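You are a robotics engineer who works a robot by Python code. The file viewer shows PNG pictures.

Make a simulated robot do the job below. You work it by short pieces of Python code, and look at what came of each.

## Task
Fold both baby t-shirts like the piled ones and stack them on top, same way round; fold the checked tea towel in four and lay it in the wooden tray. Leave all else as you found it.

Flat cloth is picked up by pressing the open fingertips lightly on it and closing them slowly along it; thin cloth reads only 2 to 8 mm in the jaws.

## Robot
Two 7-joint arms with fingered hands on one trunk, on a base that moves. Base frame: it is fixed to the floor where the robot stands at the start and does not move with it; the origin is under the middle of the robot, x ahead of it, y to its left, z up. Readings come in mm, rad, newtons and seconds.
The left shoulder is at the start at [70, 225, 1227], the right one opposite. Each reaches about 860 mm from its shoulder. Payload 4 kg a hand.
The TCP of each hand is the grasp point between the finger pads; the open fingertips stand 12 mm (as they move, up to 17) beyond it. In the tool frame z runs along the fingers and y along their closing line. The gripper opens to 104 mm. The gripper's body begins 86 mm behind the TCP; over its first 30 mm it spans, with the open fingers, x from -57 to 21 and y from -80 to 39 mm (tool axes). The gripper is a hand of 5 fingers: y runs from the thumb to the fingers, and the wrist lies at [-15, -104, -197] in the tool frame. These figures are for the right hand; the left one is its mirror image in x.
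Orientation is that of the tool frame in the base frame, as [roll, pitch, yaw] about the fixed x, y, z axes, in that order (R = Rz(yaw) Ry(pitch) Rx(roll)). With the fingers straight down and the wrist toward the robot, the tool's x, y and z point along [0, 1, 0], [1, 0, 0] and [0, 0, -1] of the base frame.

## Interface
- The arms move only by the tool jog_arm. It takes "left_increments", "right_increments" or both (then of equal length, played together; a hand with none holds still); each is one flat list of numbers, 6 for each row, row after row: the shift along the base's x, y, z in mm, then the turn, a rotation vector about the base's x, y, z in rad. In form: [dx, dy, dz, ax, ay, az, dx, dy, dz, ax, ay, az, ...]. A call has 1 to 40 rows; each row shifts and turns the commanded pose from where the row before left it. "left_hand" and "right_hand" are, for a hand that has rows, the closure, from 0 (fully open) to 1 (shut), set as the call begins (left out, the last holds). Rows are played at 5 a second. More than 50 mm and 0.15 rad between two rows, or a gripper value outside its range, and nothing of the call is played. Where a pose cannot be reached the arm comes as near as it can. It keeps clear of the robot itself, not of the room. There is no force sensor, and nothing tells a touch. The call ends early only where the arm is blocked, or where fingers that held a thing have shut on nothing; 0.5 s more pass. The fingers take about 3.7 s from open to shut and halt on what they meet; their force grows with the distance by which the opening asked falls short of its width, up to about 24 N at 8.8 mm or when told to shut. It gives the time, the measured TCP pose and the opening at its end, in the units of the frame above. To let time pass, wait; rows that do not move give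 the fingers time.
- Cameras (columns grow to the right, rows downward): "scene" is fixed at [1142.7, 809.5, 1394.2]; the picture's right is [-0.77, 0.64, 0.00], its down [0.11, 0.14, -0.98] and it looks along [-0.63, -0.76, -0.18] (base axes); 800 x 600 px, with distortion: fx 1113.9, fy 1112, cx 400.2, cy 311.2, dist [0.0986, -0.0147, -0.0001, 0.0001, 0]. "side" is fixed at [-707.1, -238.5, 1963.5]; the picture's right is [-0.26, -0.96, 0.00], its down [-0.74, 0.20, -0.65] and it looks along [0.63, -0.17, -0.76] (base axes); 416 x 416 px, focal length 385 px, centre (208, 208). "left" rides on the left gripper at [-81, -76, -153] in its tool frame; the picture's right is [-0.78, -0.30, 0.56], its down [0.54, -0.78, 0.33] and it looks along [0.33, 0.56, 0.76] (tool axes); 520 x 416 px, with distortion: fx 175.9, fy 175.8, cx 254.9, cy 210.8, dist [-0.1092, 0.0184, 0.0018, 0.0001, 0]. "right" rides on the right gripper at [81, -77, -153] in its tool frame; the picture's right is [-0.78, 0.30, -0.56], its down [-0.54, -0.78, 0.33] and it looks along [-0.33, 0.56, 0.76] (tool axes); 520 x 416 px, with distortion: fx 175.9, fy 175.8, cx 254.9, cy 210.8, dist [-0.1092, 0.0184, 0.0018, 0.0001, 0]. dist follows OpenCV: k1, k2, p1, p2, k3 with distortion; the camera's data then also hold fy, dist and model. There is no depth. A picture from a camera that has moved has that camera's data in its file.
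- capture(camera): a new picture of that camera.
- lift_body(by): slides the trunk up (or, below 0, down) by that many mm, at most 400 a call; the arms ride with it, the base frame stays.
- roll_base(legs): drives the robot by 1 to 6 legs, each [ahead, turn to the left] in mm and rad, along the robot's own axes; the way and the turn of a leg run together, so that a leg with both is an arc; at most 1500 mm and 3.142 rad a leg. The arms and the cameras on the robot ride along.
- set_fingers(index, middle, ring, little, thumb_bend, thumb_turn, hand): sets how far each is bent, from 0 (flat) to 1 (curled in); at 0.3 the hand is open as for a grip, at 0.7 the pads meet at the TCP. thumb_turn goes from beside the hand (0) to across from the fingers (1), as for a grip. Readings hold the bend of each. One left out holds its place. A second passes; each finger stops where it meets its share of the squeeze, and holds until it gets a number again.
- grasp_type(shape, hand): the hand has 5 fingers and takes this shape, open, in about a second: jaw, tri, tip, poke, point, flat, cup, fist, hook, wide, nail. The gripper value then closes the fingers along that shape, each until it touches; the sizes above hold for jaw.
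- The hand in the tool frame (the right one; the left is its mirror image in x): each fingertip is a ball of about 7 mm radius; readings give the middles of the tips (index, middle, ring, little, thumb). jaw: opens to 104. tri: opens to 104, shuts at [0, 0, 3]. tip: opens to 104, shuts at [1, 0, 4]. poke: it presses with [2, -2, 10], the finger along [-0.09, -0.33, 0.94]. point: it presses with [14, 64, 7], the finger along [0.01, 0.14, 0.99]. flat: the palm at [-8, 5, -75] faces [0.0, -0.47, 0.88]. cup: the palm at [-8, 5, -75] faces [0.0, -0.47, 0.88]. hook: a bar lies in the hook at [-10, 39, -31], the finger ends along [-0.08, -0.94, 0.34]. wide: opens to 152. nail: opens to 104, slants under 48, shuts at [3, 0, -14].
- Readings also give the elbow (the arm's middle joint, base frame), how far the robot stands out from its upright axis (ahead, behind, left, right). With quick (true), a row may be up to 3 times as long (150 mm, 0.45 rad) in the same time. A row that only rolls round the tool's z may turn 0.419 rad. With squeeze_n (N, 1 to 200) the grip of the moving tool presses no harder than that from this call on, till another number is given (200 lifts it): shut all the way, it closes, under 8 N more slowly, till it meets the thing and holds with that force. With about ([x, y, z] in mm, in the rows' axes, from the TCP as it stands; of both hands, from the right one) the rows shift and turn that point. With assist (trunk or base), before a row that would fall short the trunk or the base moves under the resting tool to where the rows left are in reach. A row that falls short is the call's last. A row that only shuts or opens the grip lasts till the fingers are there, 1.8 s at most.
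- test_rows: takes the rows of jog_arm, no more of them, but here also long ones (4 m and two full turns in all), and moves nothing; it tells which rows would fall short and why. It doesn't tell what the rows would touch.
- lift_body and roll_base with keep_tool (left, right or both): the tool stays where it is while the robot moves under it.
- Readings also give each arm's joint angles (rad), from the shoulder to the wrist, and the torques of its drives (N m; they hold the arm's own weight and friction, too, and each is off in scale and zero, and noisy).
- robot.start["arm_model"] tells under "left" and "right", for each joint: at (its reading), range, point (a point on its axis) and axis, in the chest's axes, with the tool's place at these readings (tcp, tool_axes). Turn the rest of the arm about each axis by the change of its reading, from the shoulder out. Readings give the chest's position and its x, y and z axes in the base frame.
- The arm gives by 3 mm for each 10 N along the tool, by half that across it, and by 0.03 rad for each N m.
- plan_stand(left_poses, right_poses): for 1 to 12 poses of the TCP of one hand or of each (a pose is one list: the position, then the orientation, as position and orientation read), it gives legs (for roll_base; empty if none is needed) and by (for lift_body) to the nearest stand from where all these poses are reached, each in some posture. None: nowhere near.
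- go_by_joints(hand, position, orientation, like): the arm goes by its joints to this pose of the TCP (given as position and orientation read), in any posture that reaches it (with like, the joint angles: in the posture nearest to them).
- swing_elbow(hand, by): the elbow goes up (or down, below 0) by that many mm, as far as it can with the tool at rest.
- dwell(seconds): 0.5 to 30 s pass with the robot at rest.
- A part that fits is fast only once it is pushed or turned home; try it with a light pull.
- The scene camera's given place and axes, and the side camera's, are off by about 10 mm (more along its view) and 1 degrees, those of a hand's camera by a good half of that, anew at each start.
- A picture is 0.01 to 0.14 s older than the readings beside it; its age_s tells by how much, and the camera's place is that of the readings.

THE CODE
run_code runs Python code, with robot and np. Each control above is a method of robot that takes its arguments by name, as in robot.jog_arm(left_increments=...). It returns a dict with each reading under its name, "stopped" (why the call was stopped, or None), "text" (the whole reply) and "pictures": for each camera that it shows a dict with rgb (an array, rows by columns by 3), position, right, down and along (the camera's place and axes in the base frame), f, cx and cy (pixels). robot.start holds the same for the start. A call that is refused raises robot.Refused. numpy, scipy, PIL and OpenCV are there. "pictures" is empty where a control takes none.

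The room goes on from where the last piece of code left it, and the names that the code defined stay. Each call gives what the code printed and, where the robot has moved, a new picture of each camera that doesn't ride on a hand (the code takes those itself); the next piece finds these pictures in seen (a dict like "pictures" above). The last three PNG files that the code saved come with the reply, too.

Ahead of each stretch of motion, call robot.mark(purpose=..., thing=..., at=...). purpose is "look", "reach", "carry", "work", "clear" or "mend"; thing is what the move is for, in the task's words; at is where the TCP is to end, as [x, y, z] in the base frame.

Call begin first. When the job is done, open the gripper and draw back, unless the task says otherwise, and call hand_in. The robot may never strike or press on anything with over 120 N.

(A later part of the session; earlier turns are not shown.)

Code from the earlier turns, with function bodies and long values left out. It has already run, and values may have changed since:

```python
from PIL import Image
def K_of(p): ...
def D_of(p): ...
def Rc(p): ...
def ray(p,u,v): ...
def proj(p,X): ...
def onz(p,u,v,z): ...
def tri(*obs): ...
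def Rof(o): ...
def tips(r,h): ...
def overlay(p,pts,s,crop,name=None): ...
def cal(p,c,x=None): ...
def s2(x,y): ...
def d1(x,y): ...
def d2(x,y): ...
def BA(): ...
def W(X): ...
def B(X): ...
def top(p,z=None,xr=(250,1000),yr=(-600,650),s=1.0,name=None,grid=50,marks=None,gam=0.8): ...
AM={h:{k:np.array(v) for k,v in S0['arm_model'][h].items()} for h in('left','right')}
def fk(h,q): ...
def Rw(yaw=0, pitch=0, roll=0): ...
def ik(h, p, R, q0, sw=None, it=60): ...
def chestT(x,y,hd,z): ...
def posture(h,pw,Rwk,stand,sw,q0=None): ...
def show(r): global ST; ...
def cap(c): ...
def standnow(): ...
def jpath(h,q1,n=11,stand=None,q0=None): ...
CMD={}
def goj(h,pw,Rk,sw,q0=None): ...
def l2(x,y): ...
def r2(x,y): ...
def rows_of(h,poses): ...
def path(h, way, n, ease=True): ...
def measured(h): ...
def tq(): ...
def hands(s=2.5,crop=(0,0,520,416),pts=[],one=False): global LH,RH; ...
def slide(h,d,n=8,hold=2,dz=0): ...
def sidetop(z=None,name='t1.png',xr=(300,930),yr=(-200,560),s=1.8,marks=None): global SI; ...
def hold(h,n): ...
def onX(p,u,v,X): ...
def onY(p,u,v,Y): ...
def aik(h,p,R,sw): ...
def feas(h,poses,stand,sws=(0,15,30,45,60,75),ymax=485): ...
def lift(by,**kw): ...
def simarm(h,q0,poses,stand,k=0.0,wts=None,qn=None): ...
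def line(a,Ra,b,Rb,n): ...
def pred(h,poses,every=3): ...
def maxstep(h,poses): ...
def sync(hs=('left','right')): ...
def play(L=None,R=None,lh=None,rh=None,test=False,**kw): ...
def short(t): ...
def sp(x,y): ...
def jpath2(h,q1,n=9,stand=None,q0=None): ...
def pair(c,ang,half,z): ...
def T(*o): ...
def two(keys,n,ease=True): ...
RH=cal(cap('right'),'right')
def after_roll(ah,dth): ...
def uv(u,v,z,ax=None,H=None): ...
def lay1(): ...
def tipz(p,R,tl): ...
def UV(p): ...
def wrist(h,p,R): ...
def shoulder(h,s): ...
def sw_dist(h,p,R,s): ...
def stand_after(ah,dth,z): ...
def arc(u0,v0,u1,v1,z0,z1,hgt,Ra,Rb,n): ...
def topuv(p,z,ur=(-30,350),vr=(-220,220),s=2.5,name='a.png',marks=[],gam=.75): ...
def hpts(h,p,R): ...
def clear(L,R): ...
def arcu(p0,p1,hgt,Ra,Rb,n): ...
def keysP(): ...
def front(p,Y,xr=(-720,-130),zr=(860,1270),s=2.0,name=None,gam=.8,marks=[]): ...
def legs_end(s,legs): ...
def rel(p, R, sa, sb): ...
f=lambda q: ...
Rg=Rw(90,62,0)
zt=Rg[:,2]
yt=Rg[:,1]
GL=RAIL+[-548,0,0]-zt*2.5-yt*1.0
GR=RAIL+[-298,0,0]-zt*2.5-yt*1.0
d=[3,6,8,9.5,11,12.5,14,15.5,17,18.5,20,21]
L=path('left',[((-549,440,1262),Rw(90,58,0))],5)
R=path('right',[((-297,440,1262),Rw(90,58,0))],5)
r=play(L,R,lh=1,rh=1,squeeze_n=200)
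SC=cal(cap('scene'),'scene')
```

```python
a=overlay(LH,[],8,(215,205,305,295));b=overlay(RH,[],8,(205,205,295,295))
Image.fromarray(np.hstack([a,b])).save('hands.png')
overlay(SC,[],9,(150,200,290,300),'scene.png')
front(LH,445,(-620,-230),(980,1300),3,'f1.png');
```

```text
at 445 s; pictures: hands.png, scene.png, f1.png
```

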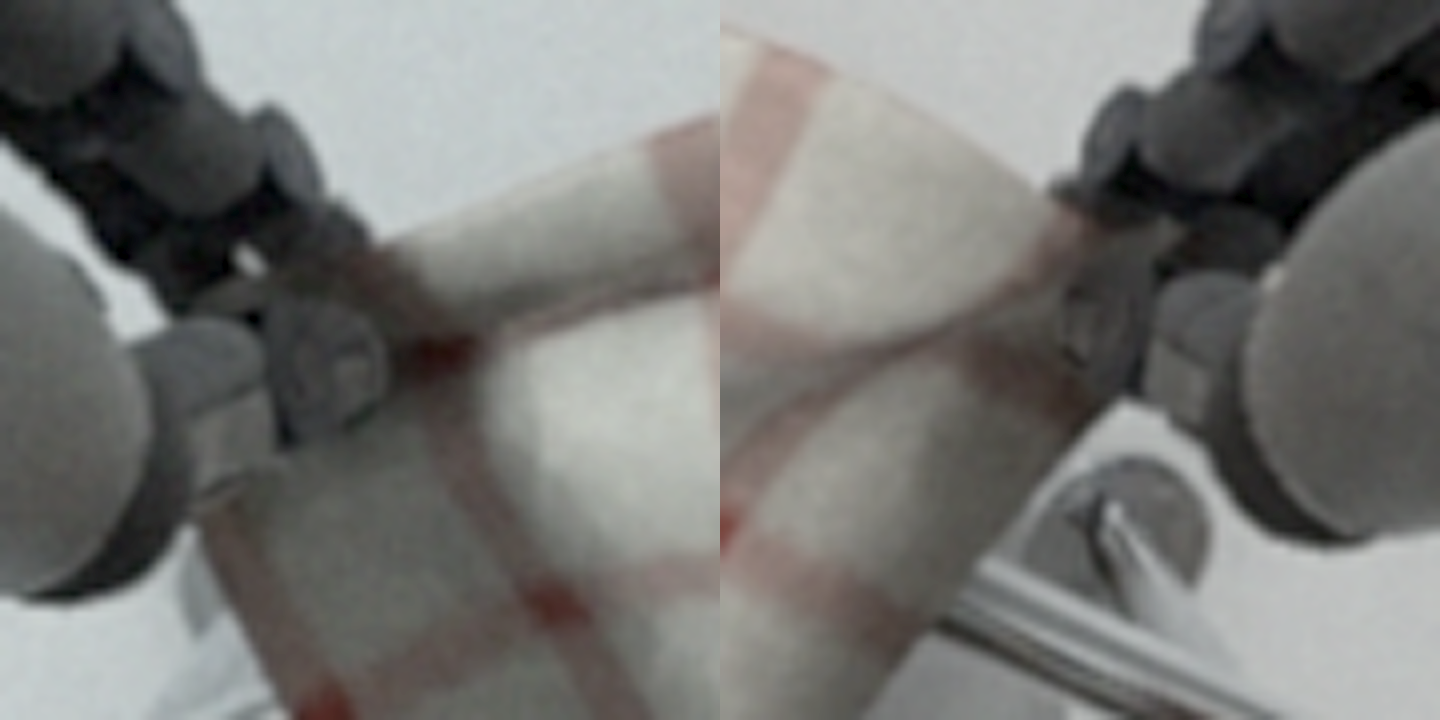

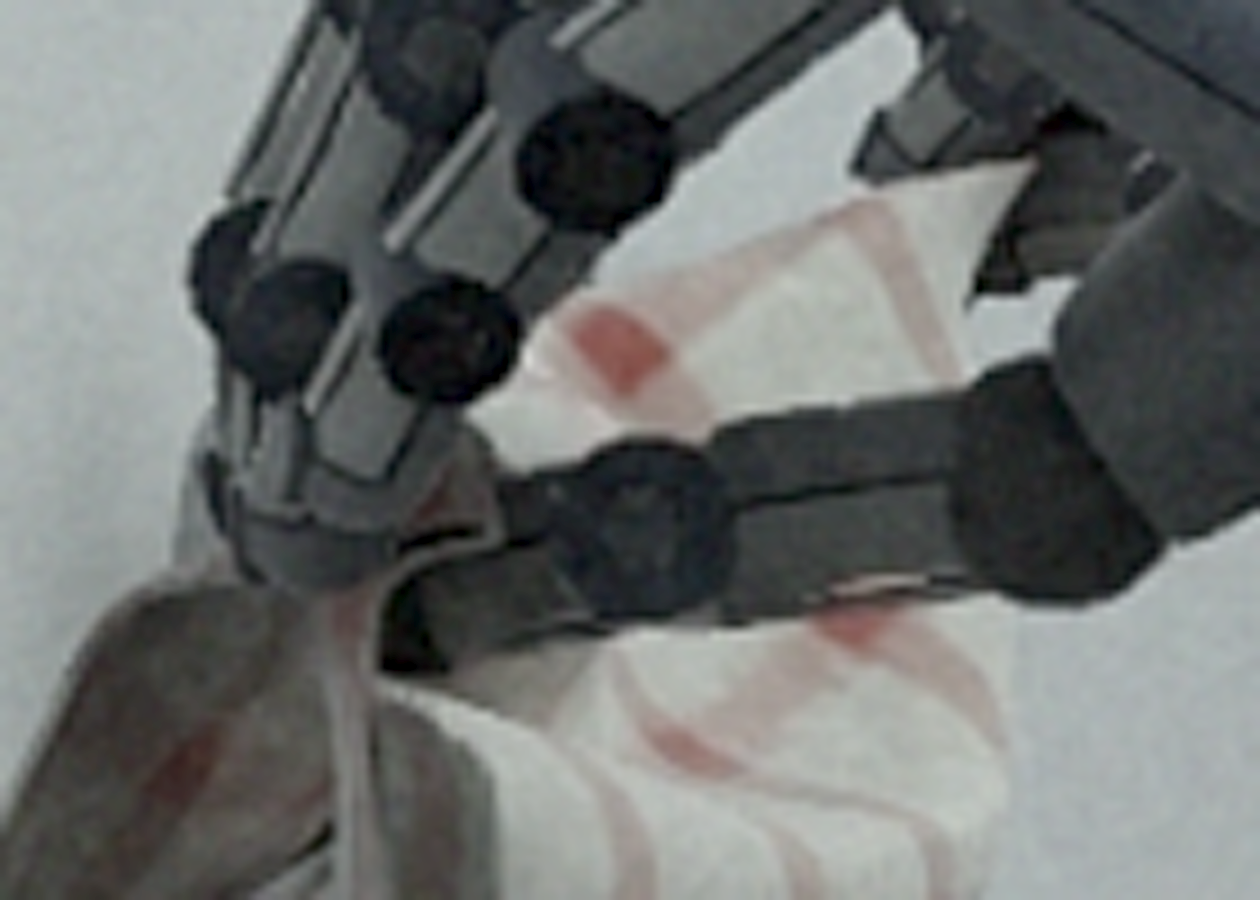

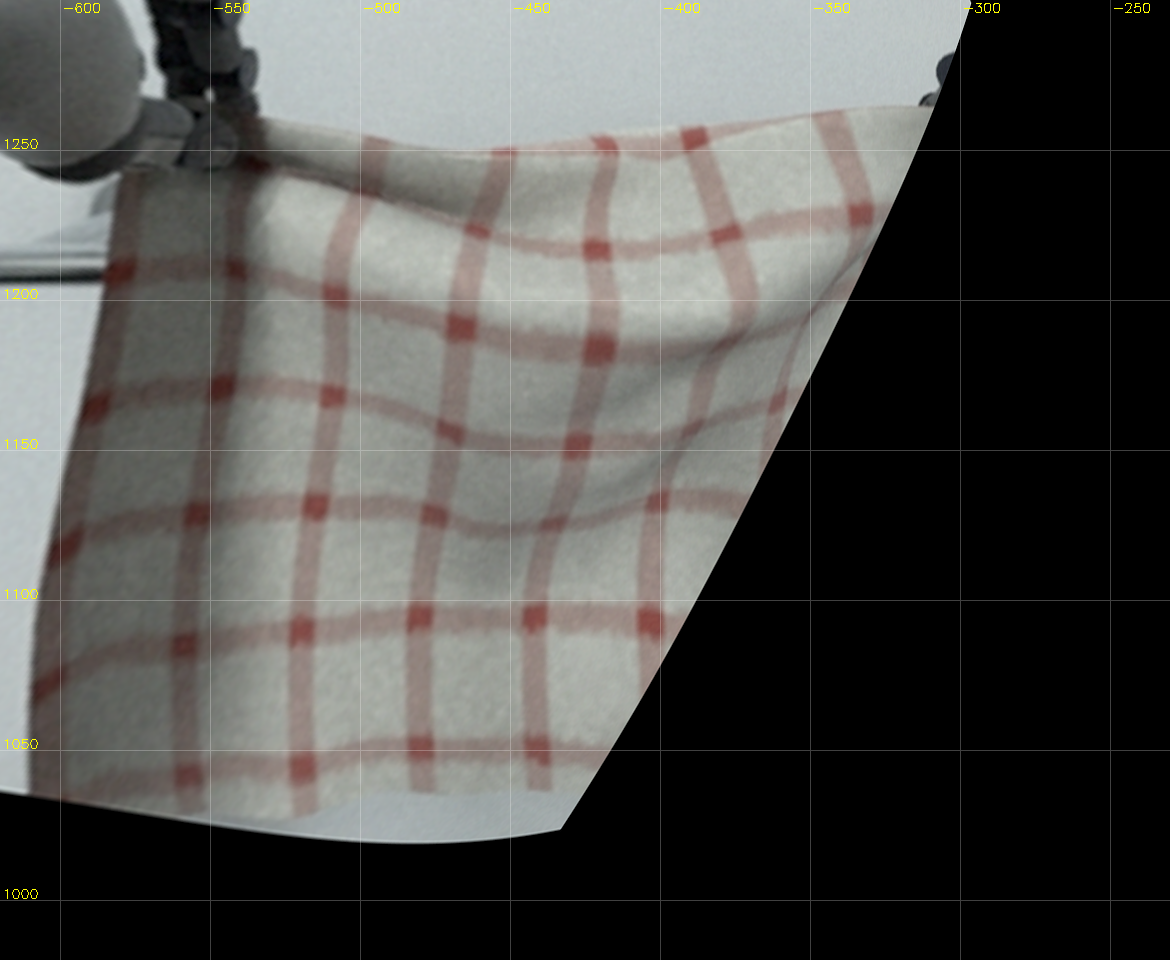

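```python
def towel_poses(C,phi):
    e1=np.array([np.cos(np.radians(phi)),np.sin(np.radians(phi)),0]);e2=np.array([-e1[1],e1[0],0]);C=np.array([C[0],C[1],0.])
    z=lambda k:np.array([0,0,k])
    P={}
    P['drape']={h:[(C-e1*125+e2*s*127+z(1030),Rw(phi,35,0)),(C+e1*115+e2*s*127+z(798),Rw(phi,0,-s*8))] for h,s in(('left',1),('right',-1))}
    P['fold']={h:[(C+e2*130-e1*s*100+z(793),Rw(phi+90,1.5,-s*6)),(C-e1*s*100+z(900),Rw(phi+90,15,-s*6)),(C-e2*130-e1*s*100+z(803),Rw(phi+90,20,-s*6))] for h,s in(('left',1),('right',-1))}
    P['pick']={h:[(C+e1*105+e2*(-73+s*47)+z(796),Rw(phi-s*12,4,-s*16))] for h,s in(('left',1),('right',-1))}
    return P
for phi in (0,-20):
  P=towel_poses((590,95),phi)
  for st in [(170,-20,10,1300),(170,-60,25,1300),(170,-100,40,1300),(170,-60,50,1300),(170,-140,50,1300)]:
    print(phi,st)
    for k in P: print('   ',k,'L',feas('left',P[k]['left'],st),'| R',feas('right',P[k]['right'],st))
```

```text
0 (170, -20, 10, 1300)
    drape L ...... XXXXXX | R .ooooo XXXXXX
    fold L XXXoo. ...... ...... | R ...... XXXXXX XXXXXX
    pick L XXXXXX | R XXXXXX
0 (170, -60, 25, 1300)
    drape L ...... XXXXXX | R oooooo XXXXXX
    fold L oXXXoo .o.... ...... | R XXXXXX XXXXXX XXXXXX
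    pick L oXXXXX | R XXXXXX
0 (170, -100, 40, 1300)
    drape L XXXXXX oXXXXX | R ooooo. XXXXXX
    fold L oXXXXX ..oo.. ...... | R XXXXXX XXXXXX XXXXXX
    pick L .ooXXX | R XXXXXX
0 (170, -60, 50, 1300)
    drape L XXXXXX ...... | R ...... XXXXXX
    fold L .oXXXX ....o. ...... | R XXXXXX XXXXXX XXXXXX
    pick L ...... | R XXXXXX
0 (170, -140, 50, 1300)
    drape L XXXXXX ...... | R oXXo.. XXXXXX
    fold L .oXXXX ..ooo. ...... | R XXXXXX XXXXXX XXXXX.
    pick L ...... | R XXXXXX
-20 (170, -20, 10, 1300)
    drape L ooooww XXXXXX | R .oXXXo XXXXXX
    fold L XXXXXX oXo... ..oX.. | R oXXXXX XXXXXX XXXXXX
    pick L XXXXXX | R XXXXXX
-20 (170, -60, 25, 1300)
    drape L XXXXXX XXXXXX | R .ooX.. XXXXXX
    fold L XXXXXX .XXo.. ..oXXo | R XXXXXX XXXXXX XXXXXX
    pick L oXXXXX | R XXXXXX
-20 (170, -100, 40, 1300)
    drape L XXXXXX ...... | R .oo... XXXXXX
    fold L oXXXXX .oXXXo ..oXXX | R XXXXXX XXXXXX XXXXXX
    pick L ..oooo | R XXXXXX
-20 (170, -60, 50, 1300)
    drape L XXXXXX ...... | R .X.... XXXXXX
    fold L .oXXXX ..oXXX ...ooo | R XXXXXX XXXXXX XXXXXo
    pick L ...... | R XXXXXX
-20 (170, -140, 50, 1300)
    drape L XXXXXX ...... | R .o.... XXXXXX
    fold L .XXXXX .oXXXX ..oXXX | R XXXXXX XXXXXX XXXXXX
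    pick L ...... | R XXXXXX
at 445 s; pictures: none, as the robot has not moved
```

```python
import itertools,time
t0=time.time();res=[]
for phi in (-20,-30,-40):
  P=towel_poses((615,105),phi)
  for st in itertools.product((110,175),(-120,-50,20),(0,15,30),(1260,1357)):
    sc={}
    for k in P:
        s=(feas('left',P[k]['left'],st,sws=(10,30,50,70))+' '+feas('right',P[k]['right'],st,sws=(10,30,50,70))).split()
        sc[k]=min(x.count('X')+.4*x.count('o') for x in s)
    res.append((phi,st,sc))
  print(phi,time.time()-t0)
res.sort(key=lambda a:-(min(a[2].values())*3+a[2]['fold']+sum(a[2].values())*.3))
for a in res[:25]: print(a)
```

```text
-20 6.6632654666900635
-30 13.196184158325195
-40 18.9481520652771
(-30, (175, 20, 15, 1357), {'drape': 1.4, 'fold': 2.4, 'pick': 4.0})
(-40, (175, -50, 15, 1357), {'drape': 0.0, 'fold': 4.0, 'pick': 4.0})
(-40, (175, -120, 30, 1260), {'drape': 0.0, 'fold': 4.0, 'pick': 3.4})
(-30, (175, 20, 0, 1260), {'drape': 0.8, 'fold': 1.4, 'pick': 4.0})
(-30, (175, 20, 15, 1260), {'drape': 0.8, 'fold': 1.4, 'pick': 4.0})
(-20, (175, -120, 30, 1260), {'drape': 0.4, 'fold': 2.4, 'pick': 4.0})
(-30, (175, -120, 30, 1260), {'drape': 0.0, 'fold': 3.4, 'pick': 4.0})
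(-40, (110, -50, 15, 1260), {'drape': 0.0, 'fold': 3.4, 'pick': 4.0})
(-40, (175, -120, 15, 1260), {'drape': 0.0, 'fold': 3.4, 'pick': 4.0})
(-40, (175, 20, 15, 1357), {'drape': 0.0, 'fold': 3.4, 'pick': 3.4})
(-40, (175, -120, 30, 1357), {'drape': 0.0, 'fold': 4.0, 'pick': 0.0})
(-40, (175, -50, 30, 1260), {'drape': 0.0, 'fold': 3.4, 'pick': 2.4})
(-40, (175, -50, 15, 1260), {'drape': 0.0, 'fold': 3.0, 'pick': 4.0})
(-20, (175, -50, 15, 1260), {'drape': 1.4, 'fold': 0.8, 'pick': 4.0})
(-20, (175, -50, 30, 1260), {'drape': 1.4, 'fold': 0.8, 'pick': 3.4})
(-30, (110, -120, 30, 1260), {'drape': 0.0, 'fold': 3.4, 'pick': 0.0})
(-30, (175, -120, 30, 1357), {'drape': 0.0, 'fold': 3.4, 'pick': 0.0})
(-40, (110, -120, 30, 1260), {'drape': 0.0, 'fold': 3.4, 'pick': 0.0})
(-40, (110, -50, 30, 1260), {'drape': 0.0, 'fold': 3.4, 'pick': 0.0})
(-40, (175, -50, 30, 1357), {'drape': 0.0, 'fold': 3.4, 'pick': 0.0})
(-40, (175, 20, 15, 1260), {'drape': 0.0, 'fold': 2.4, 'pick': 4.0})
(-30, (175, -50, 30, 1260), {'drape': 0.0, 'fold': 2.4, 'pick': 3.4})
(-40, (110, 20, 15, 1260), {'drape': 0.0, 'fold': 2.4, 'pick': 3.4})
(-40, (110, -50, 30, 1357), {'drape': 0.0, 'fold': 3.0, 'pick': 0.0})
(-30, (175, -50, 15, 1260), {'drape': 0.0, 'fold': 2.0, 'pick': 4.0})
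at 445 s; pictures: none, as the robot has not moved
```

```python
def towel_poses2(C,phi,p0=12,dy=0):
    P=towel_poses(C,phi)
    for h in P['drape']: P['drape'][h][0]=(P['drape'][h][0][0],Rw(phi+dy,p0,0))
    P['tray']={h:[(np.array([505,-186+s*47,1035.]),Rw(-s*12,10,-s*16)),(np.array([745,-186+s*47,825.]),Rw(-s*12,4,-s*16))] for h,s in(('left',1),('right',-1))}
    return P
for phi in (-30,-35):
  P=towel_poses2((620,110),phi,dy=8)
  for st in [(175,-30,15,1357),(175,-30,15,1300),(175,-30,5,1357),(175,-60,15,1357),(175,-60,15,1300),(175,-30,-20,1357)]:
    print(phi,st)
    for k in P: print('   ',k,'L',feas('left',P[k]['left'],st),'| R',feas('right',P[k]['right'],st))
```

```text
-30 (175, -30, 15, 1357)
    drape L XXXXXw ...... | R .oX... XXXXXX
    fold L XXXXXX oXXXXo .oXXXX | R ...... XXXXXX XXXXXX
    pick L XXXXXX | R XXXXXX
    tray L .oXXXX ...... | R ...... XXXXXX
-30 (175, -30, 15, 1300)
    drape L XXXXww XXXXXX | R ...... XXXXXX
    fold L XXXXXX oXXX.. .oXXXo | R XXXXXX XXXXXX XXXXXX
    pick L XXXXXX | R XXXXXX
    tray L .oXXXX ...ooX | R ...... XXXXXX
-30 (175, -30, 5, 1357)
    drape L XXXXww XXXXXX | R ..oo.. XXXXXX
    fold L XXXXXX XXXXo. .oXXXo | R ...... XXXXXX XXXXXX
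    pick L XXXXXX | R XXXXXX
    tray L .XXXXX .oXXXX | R ...... XXXXXX
-30 (175, -60, 15, 1357)
    drape L XXXXXw ...... | R ..o... XXXXXX
    fold L XXXXXX oXXXXo .oXXXX | R ...... XXXXXX XXXXXX
    pick L XXXXXX | R XXXXXX
    tray L .XXXXX ..oooX | R ...... XXXXXX
-30 (175, -60, 15, 1300)
    drape L XXXXXw XXXXXX | R ...... XXXXXX
    fold L XXXXXX oXXXo. .oXXXo | R oXXXXX XXXXXX XXXXXX
    pick L XXXXXX | R XXXXXX
    tray L .oXXXX ..oXXX | R ...... XXXXXX
-30 (175, -30, -20, 1357)
    drape L Xo.... XXXXXX | R ....oo ..oXXX
    fold L XXXXXX XXXo.. oXXo.. | R ...... ..ooXX oXXXXX
    pick L XXXXXX | R .oXXXX
    tray L oooooo XXXXXX | R XXXXXX XXXXXX
-35 (175, -30, 15, 1357)
    drape L XXXXXw ...... | R ..o... XXXXXX
    fold L XXXXXX oXXXXX .oXXXX | R oooooo XXXXXX XXXXXX
    pick L XXXXXX | R XXXXXX
    tray L .oXXXX ...... | R ...... XXXXXX
-35 (175, -30, 15, 1300)
    drape L XXXXww XXXXXX | R ...... XXXXXX
    fold L XXXXXX oXXXo. .oXXXo | R XXXXXX XXXXXX XXXXXX
    pick L XXXXXX | R XXXXXX
    tray L .oXXXX ...ooX | R ...... XXXXXX
-35 (175, -30, 5, 1357)
    drape L XXXXww XXXXXX | R ...o.. oXXXXX
    fold L XXXXXX XXXXXo .XXXXo | R ...... XXXXXX XXXXXX
    pick L XXXXXX | R XXXXXX
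    tray L .XXXXX .oXXXX | R ...... XXXXXX
-35 (175, -60, 15, 1357)
    drape L XXXXXw ...... | R ..o... XXXXXX
    fold L XXXXXX XXXXXX .XXXXX | R ...... XXXXXX XXXXXX
    pick L XXXXXX | R XXXXXX
    tray L .XXXXX ..oooX | R ...... XXXXXX
-35 (175, -60, 15, 1300)
    drape L XXXXXw XXXXXX | R ...... XXXXXX
    fold L XXXXXX XXXXoo .XXXXo | R oXXXXX XXXXXX XXXXXX
    pick L XXXXXX | R XXXXXX
    tray L .oXXXX ..oXXX | R ...... XXXXXX
-35 (175, -30, -20, 1357)
    drape L Xo.... XXXXXX | R .....o ..oXXX
    fold L XXXXXX XXXX.. oXXX.. | R ...... ..oXXX oXXXXX
    pick L XXXXXX | R .oXXXX
    tray L oooooo XXXXXX | R XXXXXX XXXXXX
at 445 s; pictures: none, as the robot has not moved
```

```python
print(AM['left']['range'].round(2).tolist())
def best(h,pw,Rk,stand,sws=(0,15,30,45,60,75)):
    c,Rc_=chestT(*stand);o=[]
    for sw in sws:
        q,e=aik(h,Rc_.T@(np.array(pw,float)-c),Rc_.T@Rk,sw)
        if e>1: continue
        mm=np.minimum(q-AM[h]['range'][:,0],AM[h]['range'][:,1]-q)
        o.append((round(mm.min(),2),sw,int(mm.argmin())+1))
    return max(o) if o else None
for st in [(175,-100,35,1300),(175,-100,35,1357),(150,-140,40,1300)]:
  print(st, 'R start',best('right',(745,215,793),Rw(80,1.5,6),st),sw_dist('right',np.array((745,215,793.)),Rw(80,1.5,6),st))
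  for p in [(530,110,900),(510,-15,803)]:
    for yaw in (80,68):
        print('  ',p,yaw,[(pt,ro,best('left',p,Rw(yaw,pt,ro),st)) for pt in (0,20) for ro in (-20,-6,10)])
```

```text
[[-1.15, 2.97], [-0.4, 2.57], [-2.57, 2.57], [0.03, 2.51], [-2.86, 2.86], [-2.01, 2.01], [-3.0, 3.0]]
(175, -100, 35, 1300) R start (np.float64(0.64), 75, 2) 615
   (530, 110, 900) 80 [(0, -20, (np.float64(0.28), 30, 2)), (0, -6, (np.float64(0.12), 30, 6)), (0, 10, None), (20, -20, (np.float64(0.3), 45, 2)), (20, -6, (np.float64(0.13), 45, 6)), (20, 10, (np.float64(0.01), 30, 2))]
   (530, 110, 900) 68 [(0, -20, (np.float64(0.36), 45, 6)), (0, -6, (np.float64(0.24), 30, 6)), (0, 10, (np.float64(0.04), 30, 6)), (20, -20, (np.float64(0.4), 45, 2)), (20, -6, (np.float64(0.29), 45, 2)), (20, 10, (np.float64(0.09), 45, 6))]
   (510, -15, 803) 80 [(0, -20, (np.float64(0.26), 75, 6)), (0, -6, (np.float64(0.14), 60, 2)), (0, 10, (np.float64(0.01), 60, 2)), (20, -20, (np.float64(0.15), 75, 2)), (20, -6, (np.float64(0.03), 75, 2)), (20, 10, None)]
   (510, -15, 803) 68 [(0, -20, (np.float64(0.37), 75, 2)), (0, -6, (np.float64(0.21), 60, 2)), (0, 10, (np.float64(0.06), 60, 2)), (20, -20, (np.float64(0.27), 75, 2)), (20, -6, (np.float64(0.14), 75, 2)), (20, 10, None)]
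(175, -100, 35, 1357) R start None 647
   (530, 110, 900) 80 [(0, -20, (np.float64(0.4), 45, 2)), (0, -6, (np.float64(0.2), 30, 2)), (0, 10, (np.float64(0.09), 30, 6)), (20, -20, (np.float64(0.33), 60, 6)), (20, -6, (np.float64(0.2), 45, 2)), (20, 10, (np.float64(0.06), 45, 6))]
   (530, 110, 900) 68 [(0, -20, (np.float64(0.47), 45, 2)), (0, -6, (np.float64(0.3), 45, 6)), (0, 10, (np.float64(0.15), 30, 2)), (20, -20, (np.float64(0.49), 60, 2)), (20, -6, (np.float64(0.29), 60, 6)), (20, 10, (np.float64(0.16), 45, 2))]
   (510, -15, 803) 80 [(0, -20, (np.float64(0.26), 75, 2)), (0, -6, (np.float64(0.16), 75, 2)), (0, 10, (np.float64(0.0), 75, 2)), (20, -20, (np.float64(0.09), 75, 2)), (20, -6, None), (20, 10, None)]
   (510, -15, 803) 68 [(0, -20, (np.float64(0.35), 75, 2)), (0, -6, (np.float64(0.23), 75, 2)), (0, 10, (np.float64(0.06), 75, 2)), (20, -20, (np.float64(0.22), 75, 2)), (20, -6, (np.float64(0.09), 75, 2)), (20, 10, None)]
(150, -140, 40, 1300) R start (np.float64(0.33), 75, 4) 637
   (530, 110, 900) 80 [(0, -20, (np.float64(0.3), 45, 6)), (0, -6, (np.float64(0.18), 30, 2)), (0, 10, (np.float64(0.03), 30, 6)), (20, -20, (np.float64(0.29), 60, 6)), (20, -6, (np.float64(0.18), 45, 2)), (20, 10, (np.float64(0.03), 45, 6))]
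   (530, 110, 900) 68 [(0, -20, (np.float64(0.43), 45, 6)), (0, -6, (np.float64(0.23), 30, 2)), (0, 10, (np.float64(0.11), 30, 2)), (20, -20, (np.float64(0.47), 60, 6)), (20, -6, (np.float64(0.27), 45, 2)), (20, 10, (np.float64(0.14), 45, 2))]
   (510, -15, 803) 80 [(0, -20, (np.float64(0.28), 75, 2)), (0, -6, (np.float64(0.17), 75, 2)), (0, 10, (np.float64(0.01), 75, 2)), (20, -20, (np.float64(0.15), 75, 2)), (20, -6, (np.float64(0.02), 75, 2)), (20, 10, None)]
   (510, -15, 803) 68 [(0, -20, (np.float64(0.36), 75, 2)), (0, -6, (np.float64(0.24), 75, 2)), (0, 10, (np.float64(0.07), 75, 2)), (20, -20, (np.float64(0.27), 75, 2)), (20, -6, (np.float64(0.14), 75, 2)), (20, 10, None)]
at 445 s; pictures: none, as the robot has not moved
```

```python
L=path('left',[((-549,425,1350),Rw(90,56,0)),((-548,345,1425),Rw(90,54,0))],11)
R=path('right',[((-296,425,1350),Rw(90,56,0)),((-294,345,1425),Rw(90,54,0))],11)
pred('left',L);pred('right',R)
t=play(L,R,test=True)
```

```text
left 2 [-549.  435. 1310.] E [-735.   14. 1164.] [ 0.81  0.49 -0.66  1.93 -0.1  -0.89  0.84]
    left 5 [-549.  417. 1367.] E [-745.   34. 1198.] [ 0.94  0.51 -0.64  2.    0.06 -1.06  0.77]
    left 8 [-548.  372. 1410.] E [-757.   40. 1223.] [ 1.03  0.55 -0.6   2.14  0.19 -1.25  0.75]
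    left 10 [-548.  345. 1425.] E [-762.   40. 1233.] [ 1.06  0.56 -0.58  2.21  0.24 -1.35  0.75]
    right 2 [-297.  435. 1310.] E [  -0.  168. 1206.] [ 0.99  0.54 -0.99  2.07 -0.37 -1.46  1.14]
    right 5 [-296.  417. 1367.] E [ -14.  186. 1234.] [ 1.1   0.5  -0.92  2.12 -0.23 -1.58  1.02]
    right 8 [-295.  372. 1410.] E [ -32.  201. 1259.] [ 1.2   0.45 -0.87  2.23 -0.14 -1.78  0.93]
    right 10 [-294.  345. 1425.] E [ -43.  207. 1272.] [ 1.25  0.42 -0.86  2.29 -0.11 -1.9   0.9 ]
every row is in reach
left fingertips at the last pose, as now bent (base frame): [[635.0, 129.0, 1426.0], [645.0, 141.0, 1427.0], [651.0, 158.0, 1423.0], [658.0, 174.0, 1433.0], [632.0, 139.0, 1416.0]]
right fingertips at the last pose, as now bent (base frame): [[462.0, -42.0, 1426.0], [447.0, -52.0, 1426.0], [431.0, -57.0, 1422.0], [416.0, -63.0, 1434.0], [450.0, -40.0, 1421.0]]
at 445 s; pictures: scene, side
```

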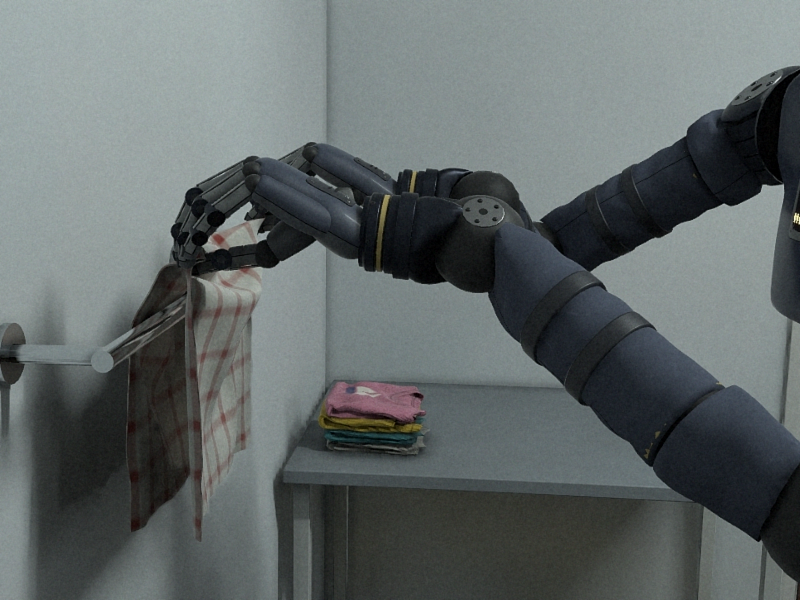

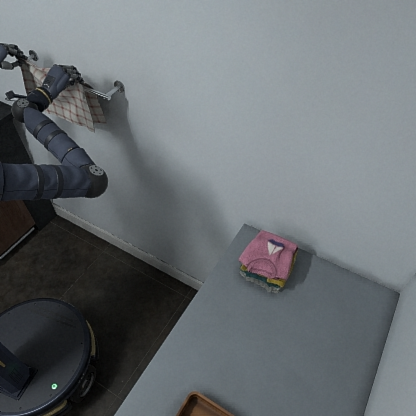

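```python
L=path('left',[((-549,428,1350),Rw(90,60,0)),((-549,350,1425),Rw(90,62,0))],12)
R=path('right',[((-296,428,1350),Rw(90,60,0)),((-296,350,1425),Rw(90,62,0))],12)
pred('right',R,6)
t=robot.test_rows(left_increments=rows_of('left',L),right_increments=rows_of('right',R))['text']
if 'every row is in reach' in t:
    robot.mark(purpose='carry',thing='checked tea towel',at=B(L[-1][0]).tolist())
    r=play(L,R)
    SC=cal(cap('scene'),'scene');overlay(SC,[],3,(100,0,500,450),'scene.png');hands(2)
else: print(t)
```

```text
right 5 [-296.  425. 1358.] E [  -6.  179. 1223.] [ 1.06  0.53 -0.96  2.11 -0.35 -1.5   1.08]
    right 11 [-296.  350. 1425.] E [ -31.  200. 1256.] [ 1.19  0.45 -0.92  2.31 -0.28 -1.78  0.93]
t 447.9 stopped None
left W [-549.1  350.  1424.2] yaw/pitch/roll [89.5 61.7  0.5] open 0.0 elbow [-759.   27. 1206.] q [ 0.96  0.56 -0.57  2.23  0.08 -1.19  0.77]
right W [-296.3  350.1 1424.1] yaw/pitch/roll [89.8 61.9  0. ] open 0.0 elbow [ -31.  200. 1257.] q [ 1.2   0.45 -0.93  2.31 -0.28 -1.79  0.94]
chest [-319.2 -213.2 1356.2] 100.0 base [-317.5 -214.6] 99.9
left err [-0.1  0.  -0.8] [-0.3  0.2 -0. ] tipsW z [1427.5 1426.9 1422.6 1431.5 1415.8]
right err [-0.3  0.1 -0.9] [-0.1  0.  -0.2] tipsW z [1425.3 1426.5 1421.9 1431.9 1419.7]
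at 449 s; pictures: scene, side, scene.png, left.png, right.png
```

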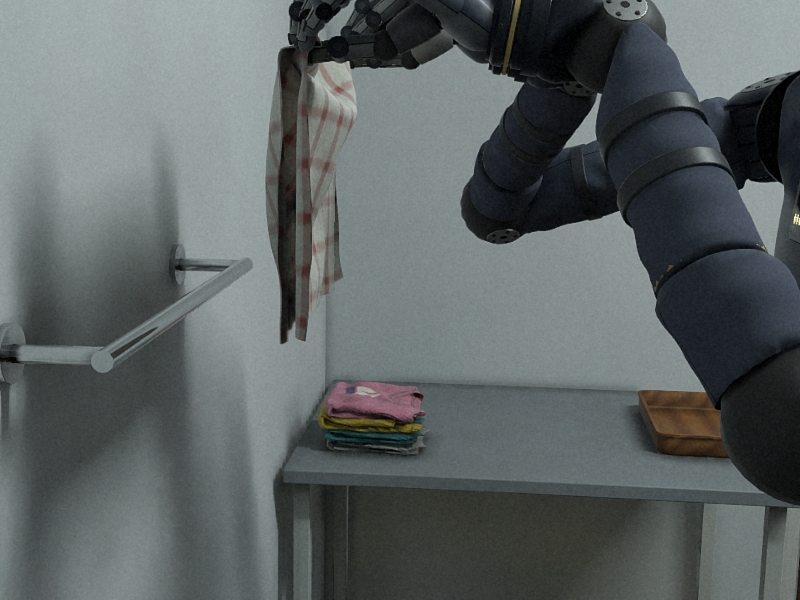

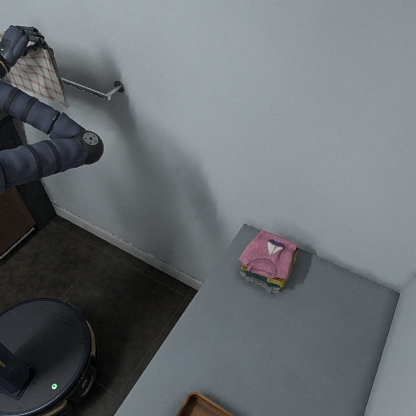

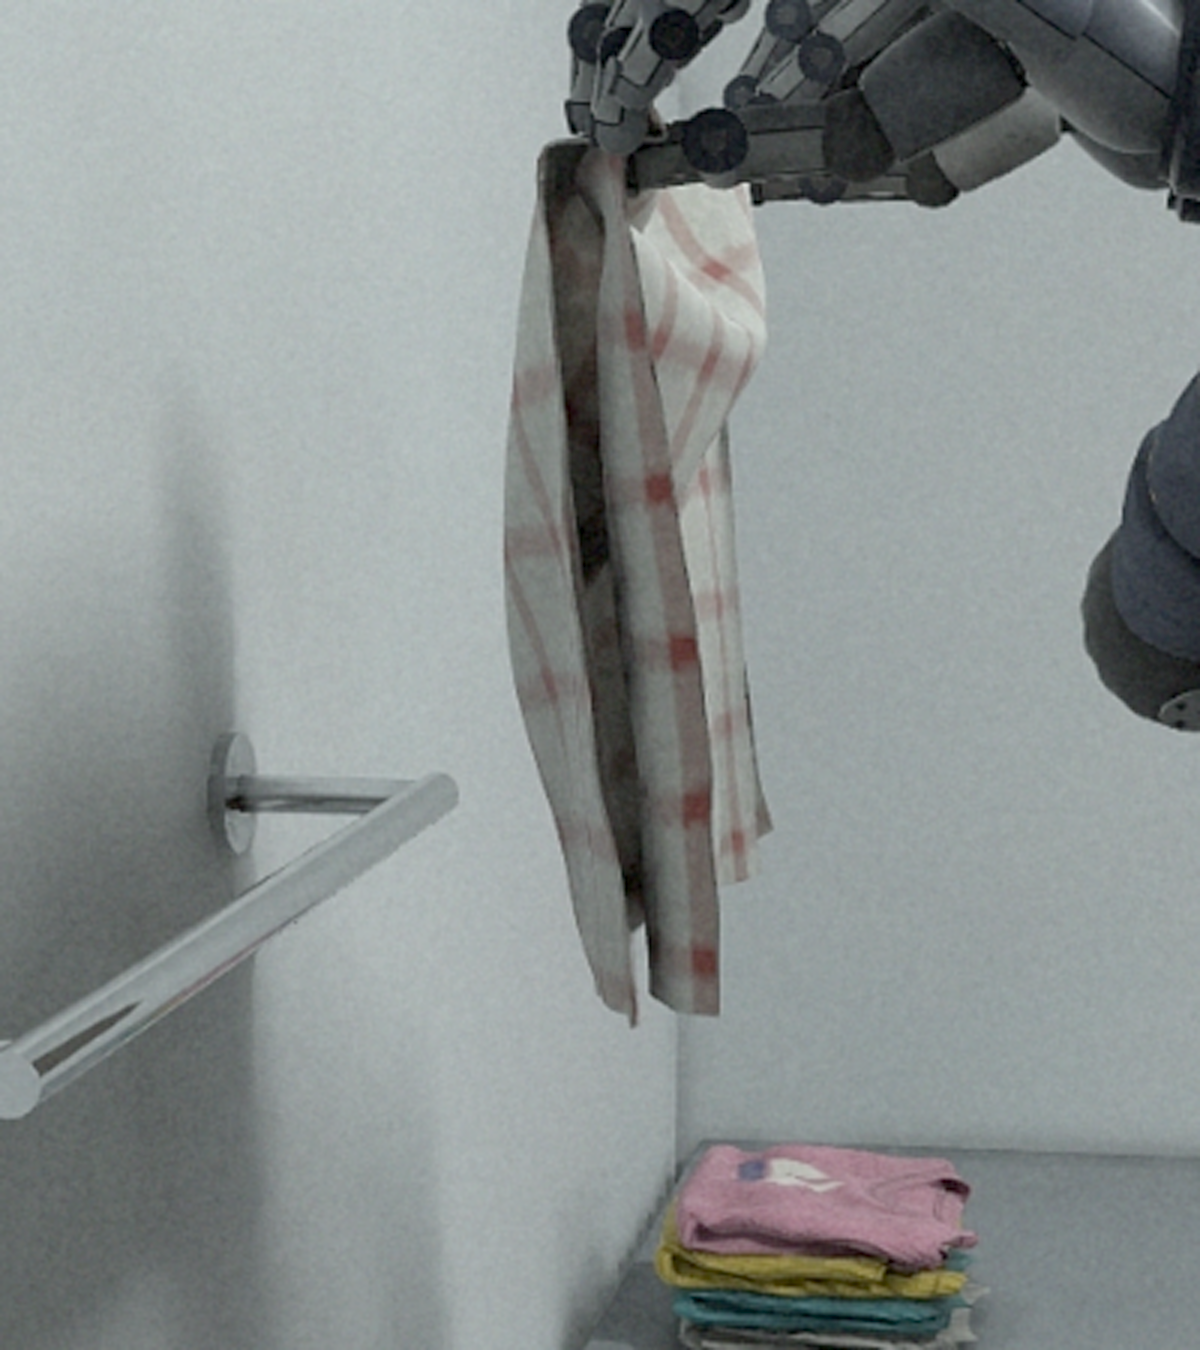

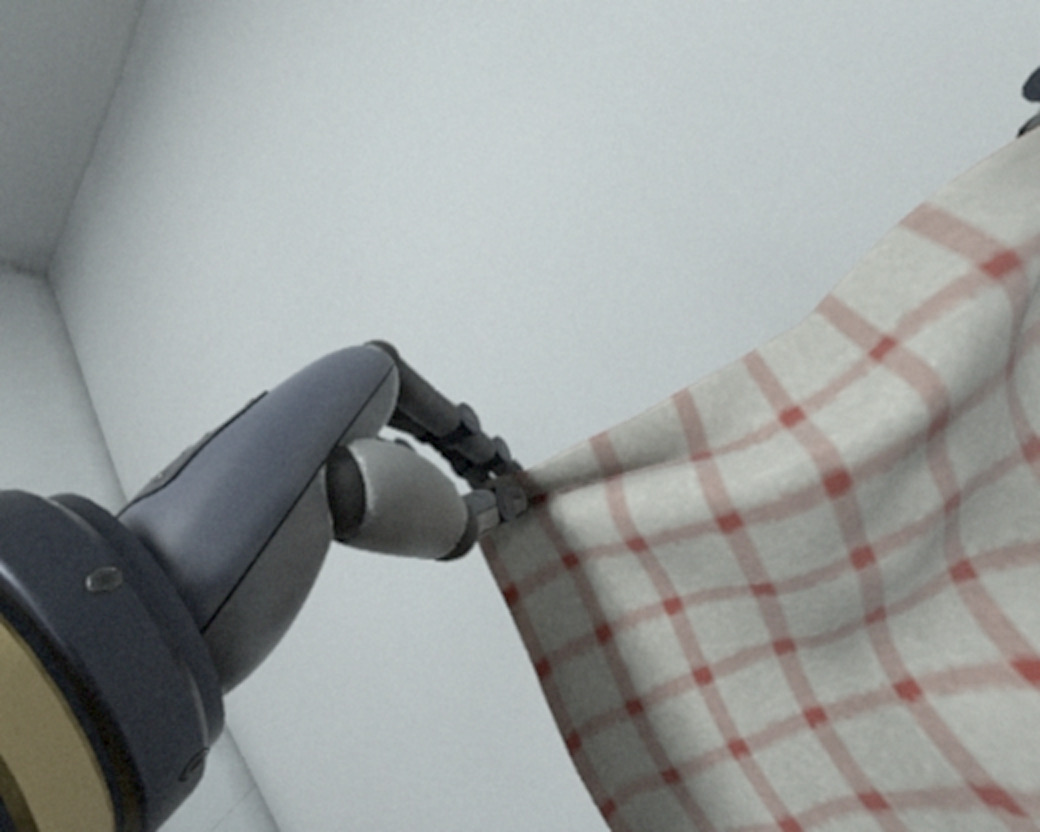

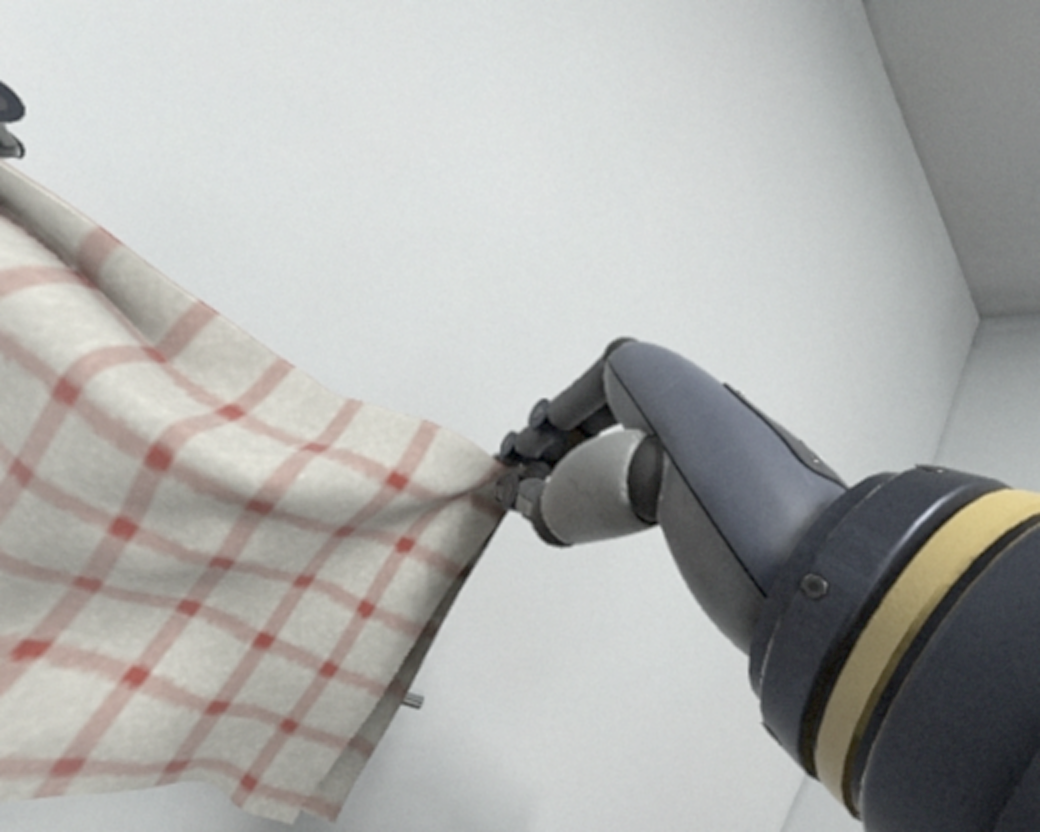

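```python
g=lambda q:(q[0]/2-.5,q[1]/2-.5)
# rows counted from the middle stripe; columns 1..8 from the left edge
lrow={1:{2:(541,497),3:(613,478),4:(700,456),5:(793,416),6:(883,348),7:(1001,264)},
      2:{1:(509,595),2:(571,561),3:(637,545),4:(730,521),5:(836,482),6:(940,410)},
      3:{1:(542,668),2:(603,634),3:(673,605),4:(763,590),5:(862,557)},
      4:{1:(573,741),2:(634,707),3:(704,675),4:(783,647),5:(875,616),6:(963,570)},
      5:{2:(671,777),3:(739,748),4:(817,715),5:(908,690),6:(1025,670)}}
rrow={1:{4:(158,355),5:(233,411),6:(315,447),7:(398,481)},
      2:{4:(67,391),5:(158,458),6:(260,508),7:(343,530),8:(405,544)},
      3:{4:(20,472),5:(124,527),6:(222,563),7:(304,581),8:(366,607)},
      4:{5:(89,583),6:(189,607),7:(264,640),8:(328,669)},
      5:{5:(32,650),6:(136,676),7:(216,708),8:(288,726)}}
PT={}
for i in lrow:
    for j in lrow[i]:
        if j in rrow[i]:
            PT[i,j]=T((LH,*g(lrow[i][j])),(RH,*g(rrow[i][j])));print(i,j,PT[i,j])
front(LH,345,(-620,-230),(1160,1460),3,'f1.png');front(RH,345,(-620,-230),(1160,1460),3,'f2.png');
print(onX(SC,305,339,-570),onX(SC,283,342,-570),onX(SC,341,279,-280))
```

```text
1 4 (array([-460.9,  360.1, 1388.3]), [0.4, 0.4])
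1 5 (array([-421.6,  353.4, 1385.1]), [0.8, 0.8])
1 6 (array([-384.7,  344.4, 1391.4]), [0.5, 0.5])
1 7 (array([-348.1,  337.9, 1397.3]), [0.3, 0.3])
2 4 (array([-465.6,  334.9, 1366.9]), [0.6, 0.6])
2 5 (array([-428. ,  330.6, 1363. ]), [0.3, 0.3])
2 6 (array([-388.8,  330.5, 1365.8]), [1.4, 1.4])
3 4 (array([-469.1,  346.6, 1329.3]), [0.5, 0.5])
3 5 (array([-430.5,  344.8, 1326.2]), [0.7, 0.7])
4 5 (array([-435.1,  359.1, 1290.2]), [0.3, 0.3])
4 6 (array([-396.6,  364.5, 1291.8]), [0.8, 0.8])
5 5 (array([-439.5,  363.9, 1252.3]), [1.6, 1.6])
5 6 (array([-401.1,  366.8, 1248.9]), [1.4, 1.4])
[-570.   349.1 1201.6] [-570.   366.2 1198.6] [-280.  360. 1201.]
at 449 s; pictures: f1.png, f2.png
```

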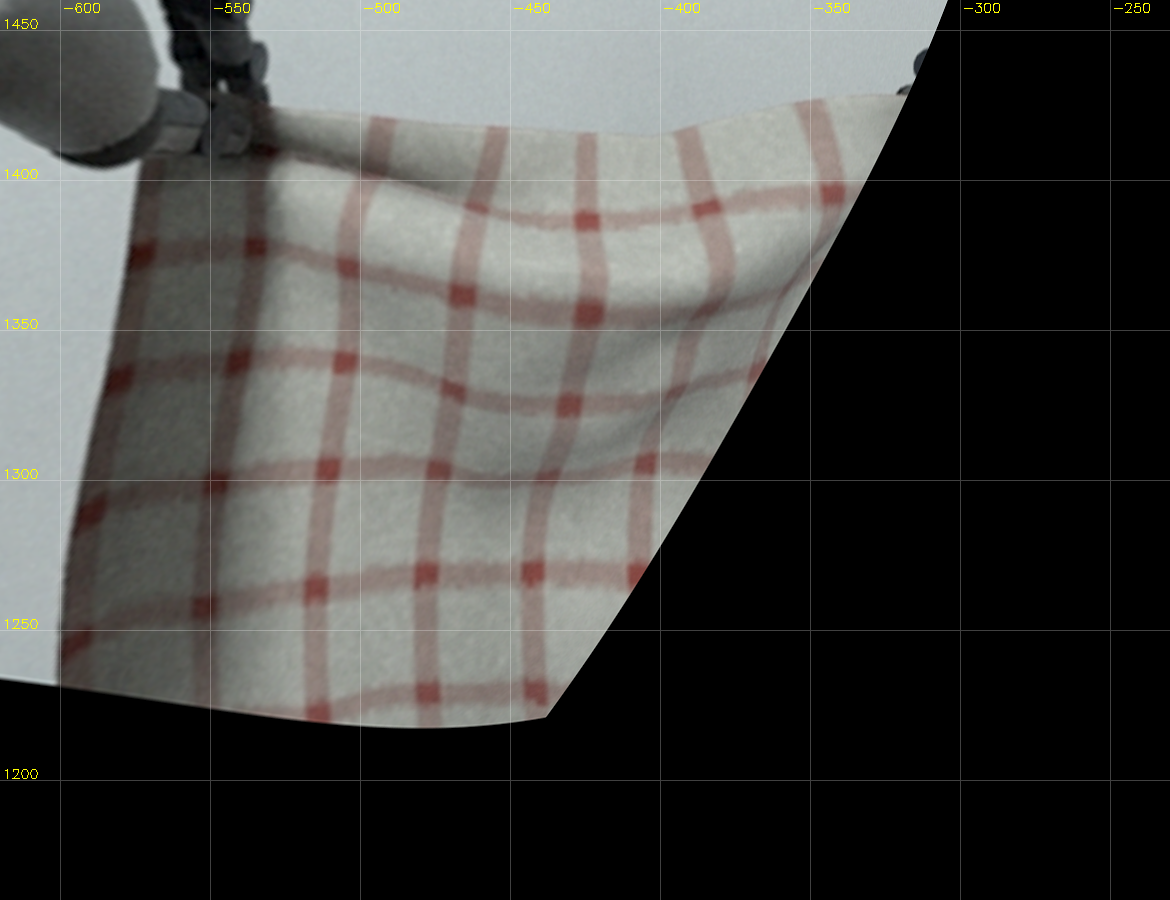

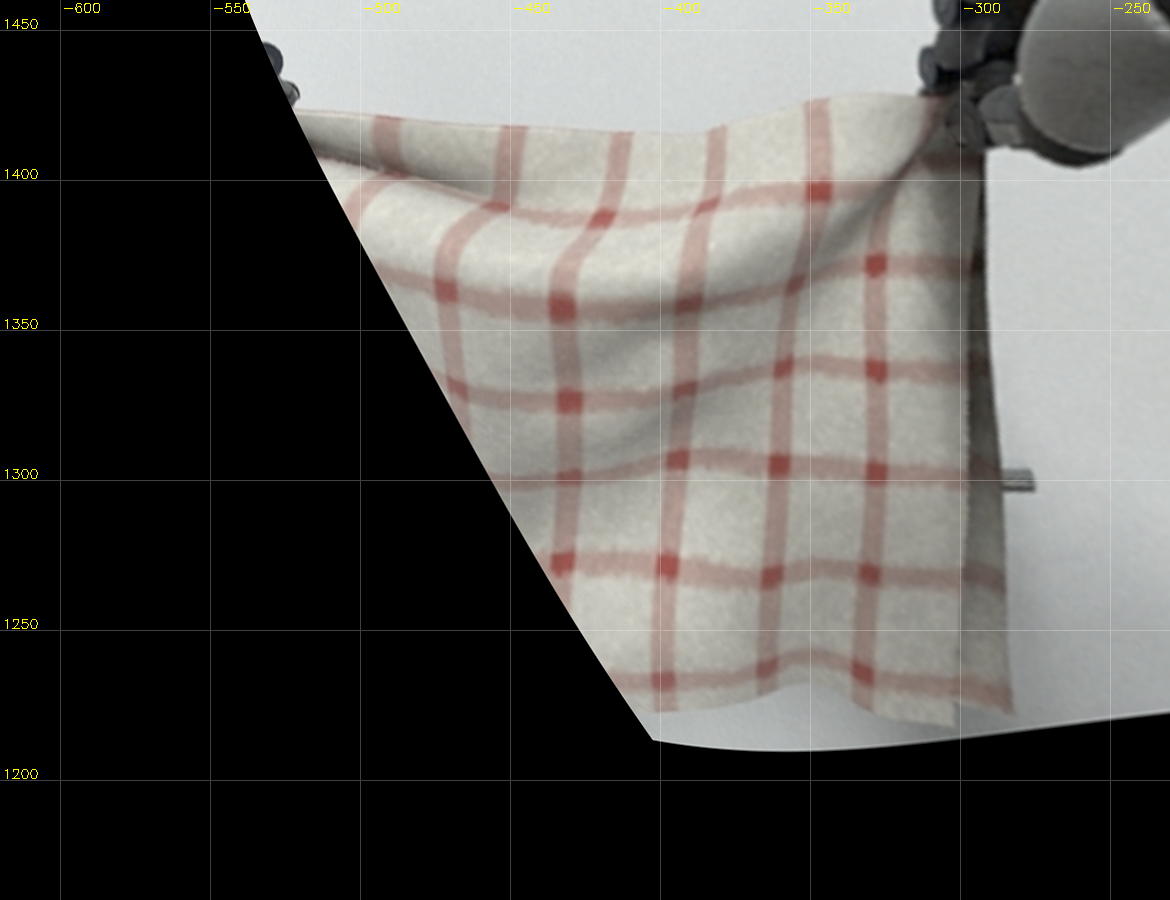

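```python
tcp=np.array([-547.5,473,1201.8]);Rt=Rw(90,62,0)
for nm,(u,v),X in [('tip back',(455,620),-559),('DIP back',(480,520),-559),('PIP back',(590,402),-559),('MCP top',(880,390),-559),('thumb tip back',(680,942),-548),('thumb IP back',(790,926),-548),('thumb MCP back',(970,872),-548),('thumb base',(1110,745),-548),('palm heel',(1240,818),-560)]:
    p=onX(SC,u/4-.5,140+v/4-.5,X);print(nm,(Rt.T@(p-tcp)).round(0))
s0=standnow();print(s0)
for legs in [[(110,np.radians(-105)),(350,np.radians(20))],[(60,np.radians(-92)),(380,np.radians(4))]]:
    print(legs_end(s0,legs[:1]),legs_end(s0,legs))
for st in [(95,-120,14,1300),(95,-120,14,1356),(120,-110,18,1300),(175,-95,35,1290)]:
    print(st)
    for h,s in(('left',1),('right',-1)):
        y=103+s*130
        print('  ',h,feas(h,[((470,y,1060),Rw(0,30,0)),((470,y,1015),Rw(0,15,0)),((590,y,900),Rw(0,8,-s*6)),((705,y,800),Rw(0,0,-s*12))],st))
```

```text
tip back [12. 38. 12.]
DIP back [12. 53. -2.]
PIP back [ 12.  63. -33.]
MCP top [ 11.  40. -85.]
thumb tip back [  0. -39.   8.]
thumb IP back [  0. -46. -14.]
thumb MCP back [  0. -52. -51.]
thumb base [  0. -42. -89.]
palm heel [  12.  -65. -108.]
(np.float64(-319.177886647741), np.float64(-213.22841432389308), np.float64(100.00761319885828), np.float64(1356.2))
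(np.float64(-254.84351994149492), np.float64(-143.00104103880597), np.float64(-4.992386801141734)) (np.float64(92.05310957525879), np.float64(-112.60507116079182), np.float64(15.007613198858266))
(np.float64(-287.5849942440032), np.float64(-169.7323756139246), np.float64(8.00761319885828)) (np.float64(86.55718968741814), np.float64(-103.70975279987803), np.float64(12.00761319885828))
(95, -120, 14, 1300)
   left oooooo XXXXXX XXXXXX XXXXXX
   right oXXXo. oXXo.. oXXXXX XXXXXX
(95, -120, 14, 1356)
   left XXXXXX XXXXXX XXXXXX XXXXXX
   right oXXXXo oXXXo. oXXXXX XXXXXX
(120, -110, 18, 1300)
   left oooooo oooooo XXXXXX XXXXXX
   right oXXX.. oXX... XXXXXX XXXXXX
(175, -95, 35, 1290)
   left oooooo oooooo XXXXXX XXXXXX
   right oooo.. ...... XXXXXX XXXXXX
at 449 s; pictures: none, as the robot has not moved
```

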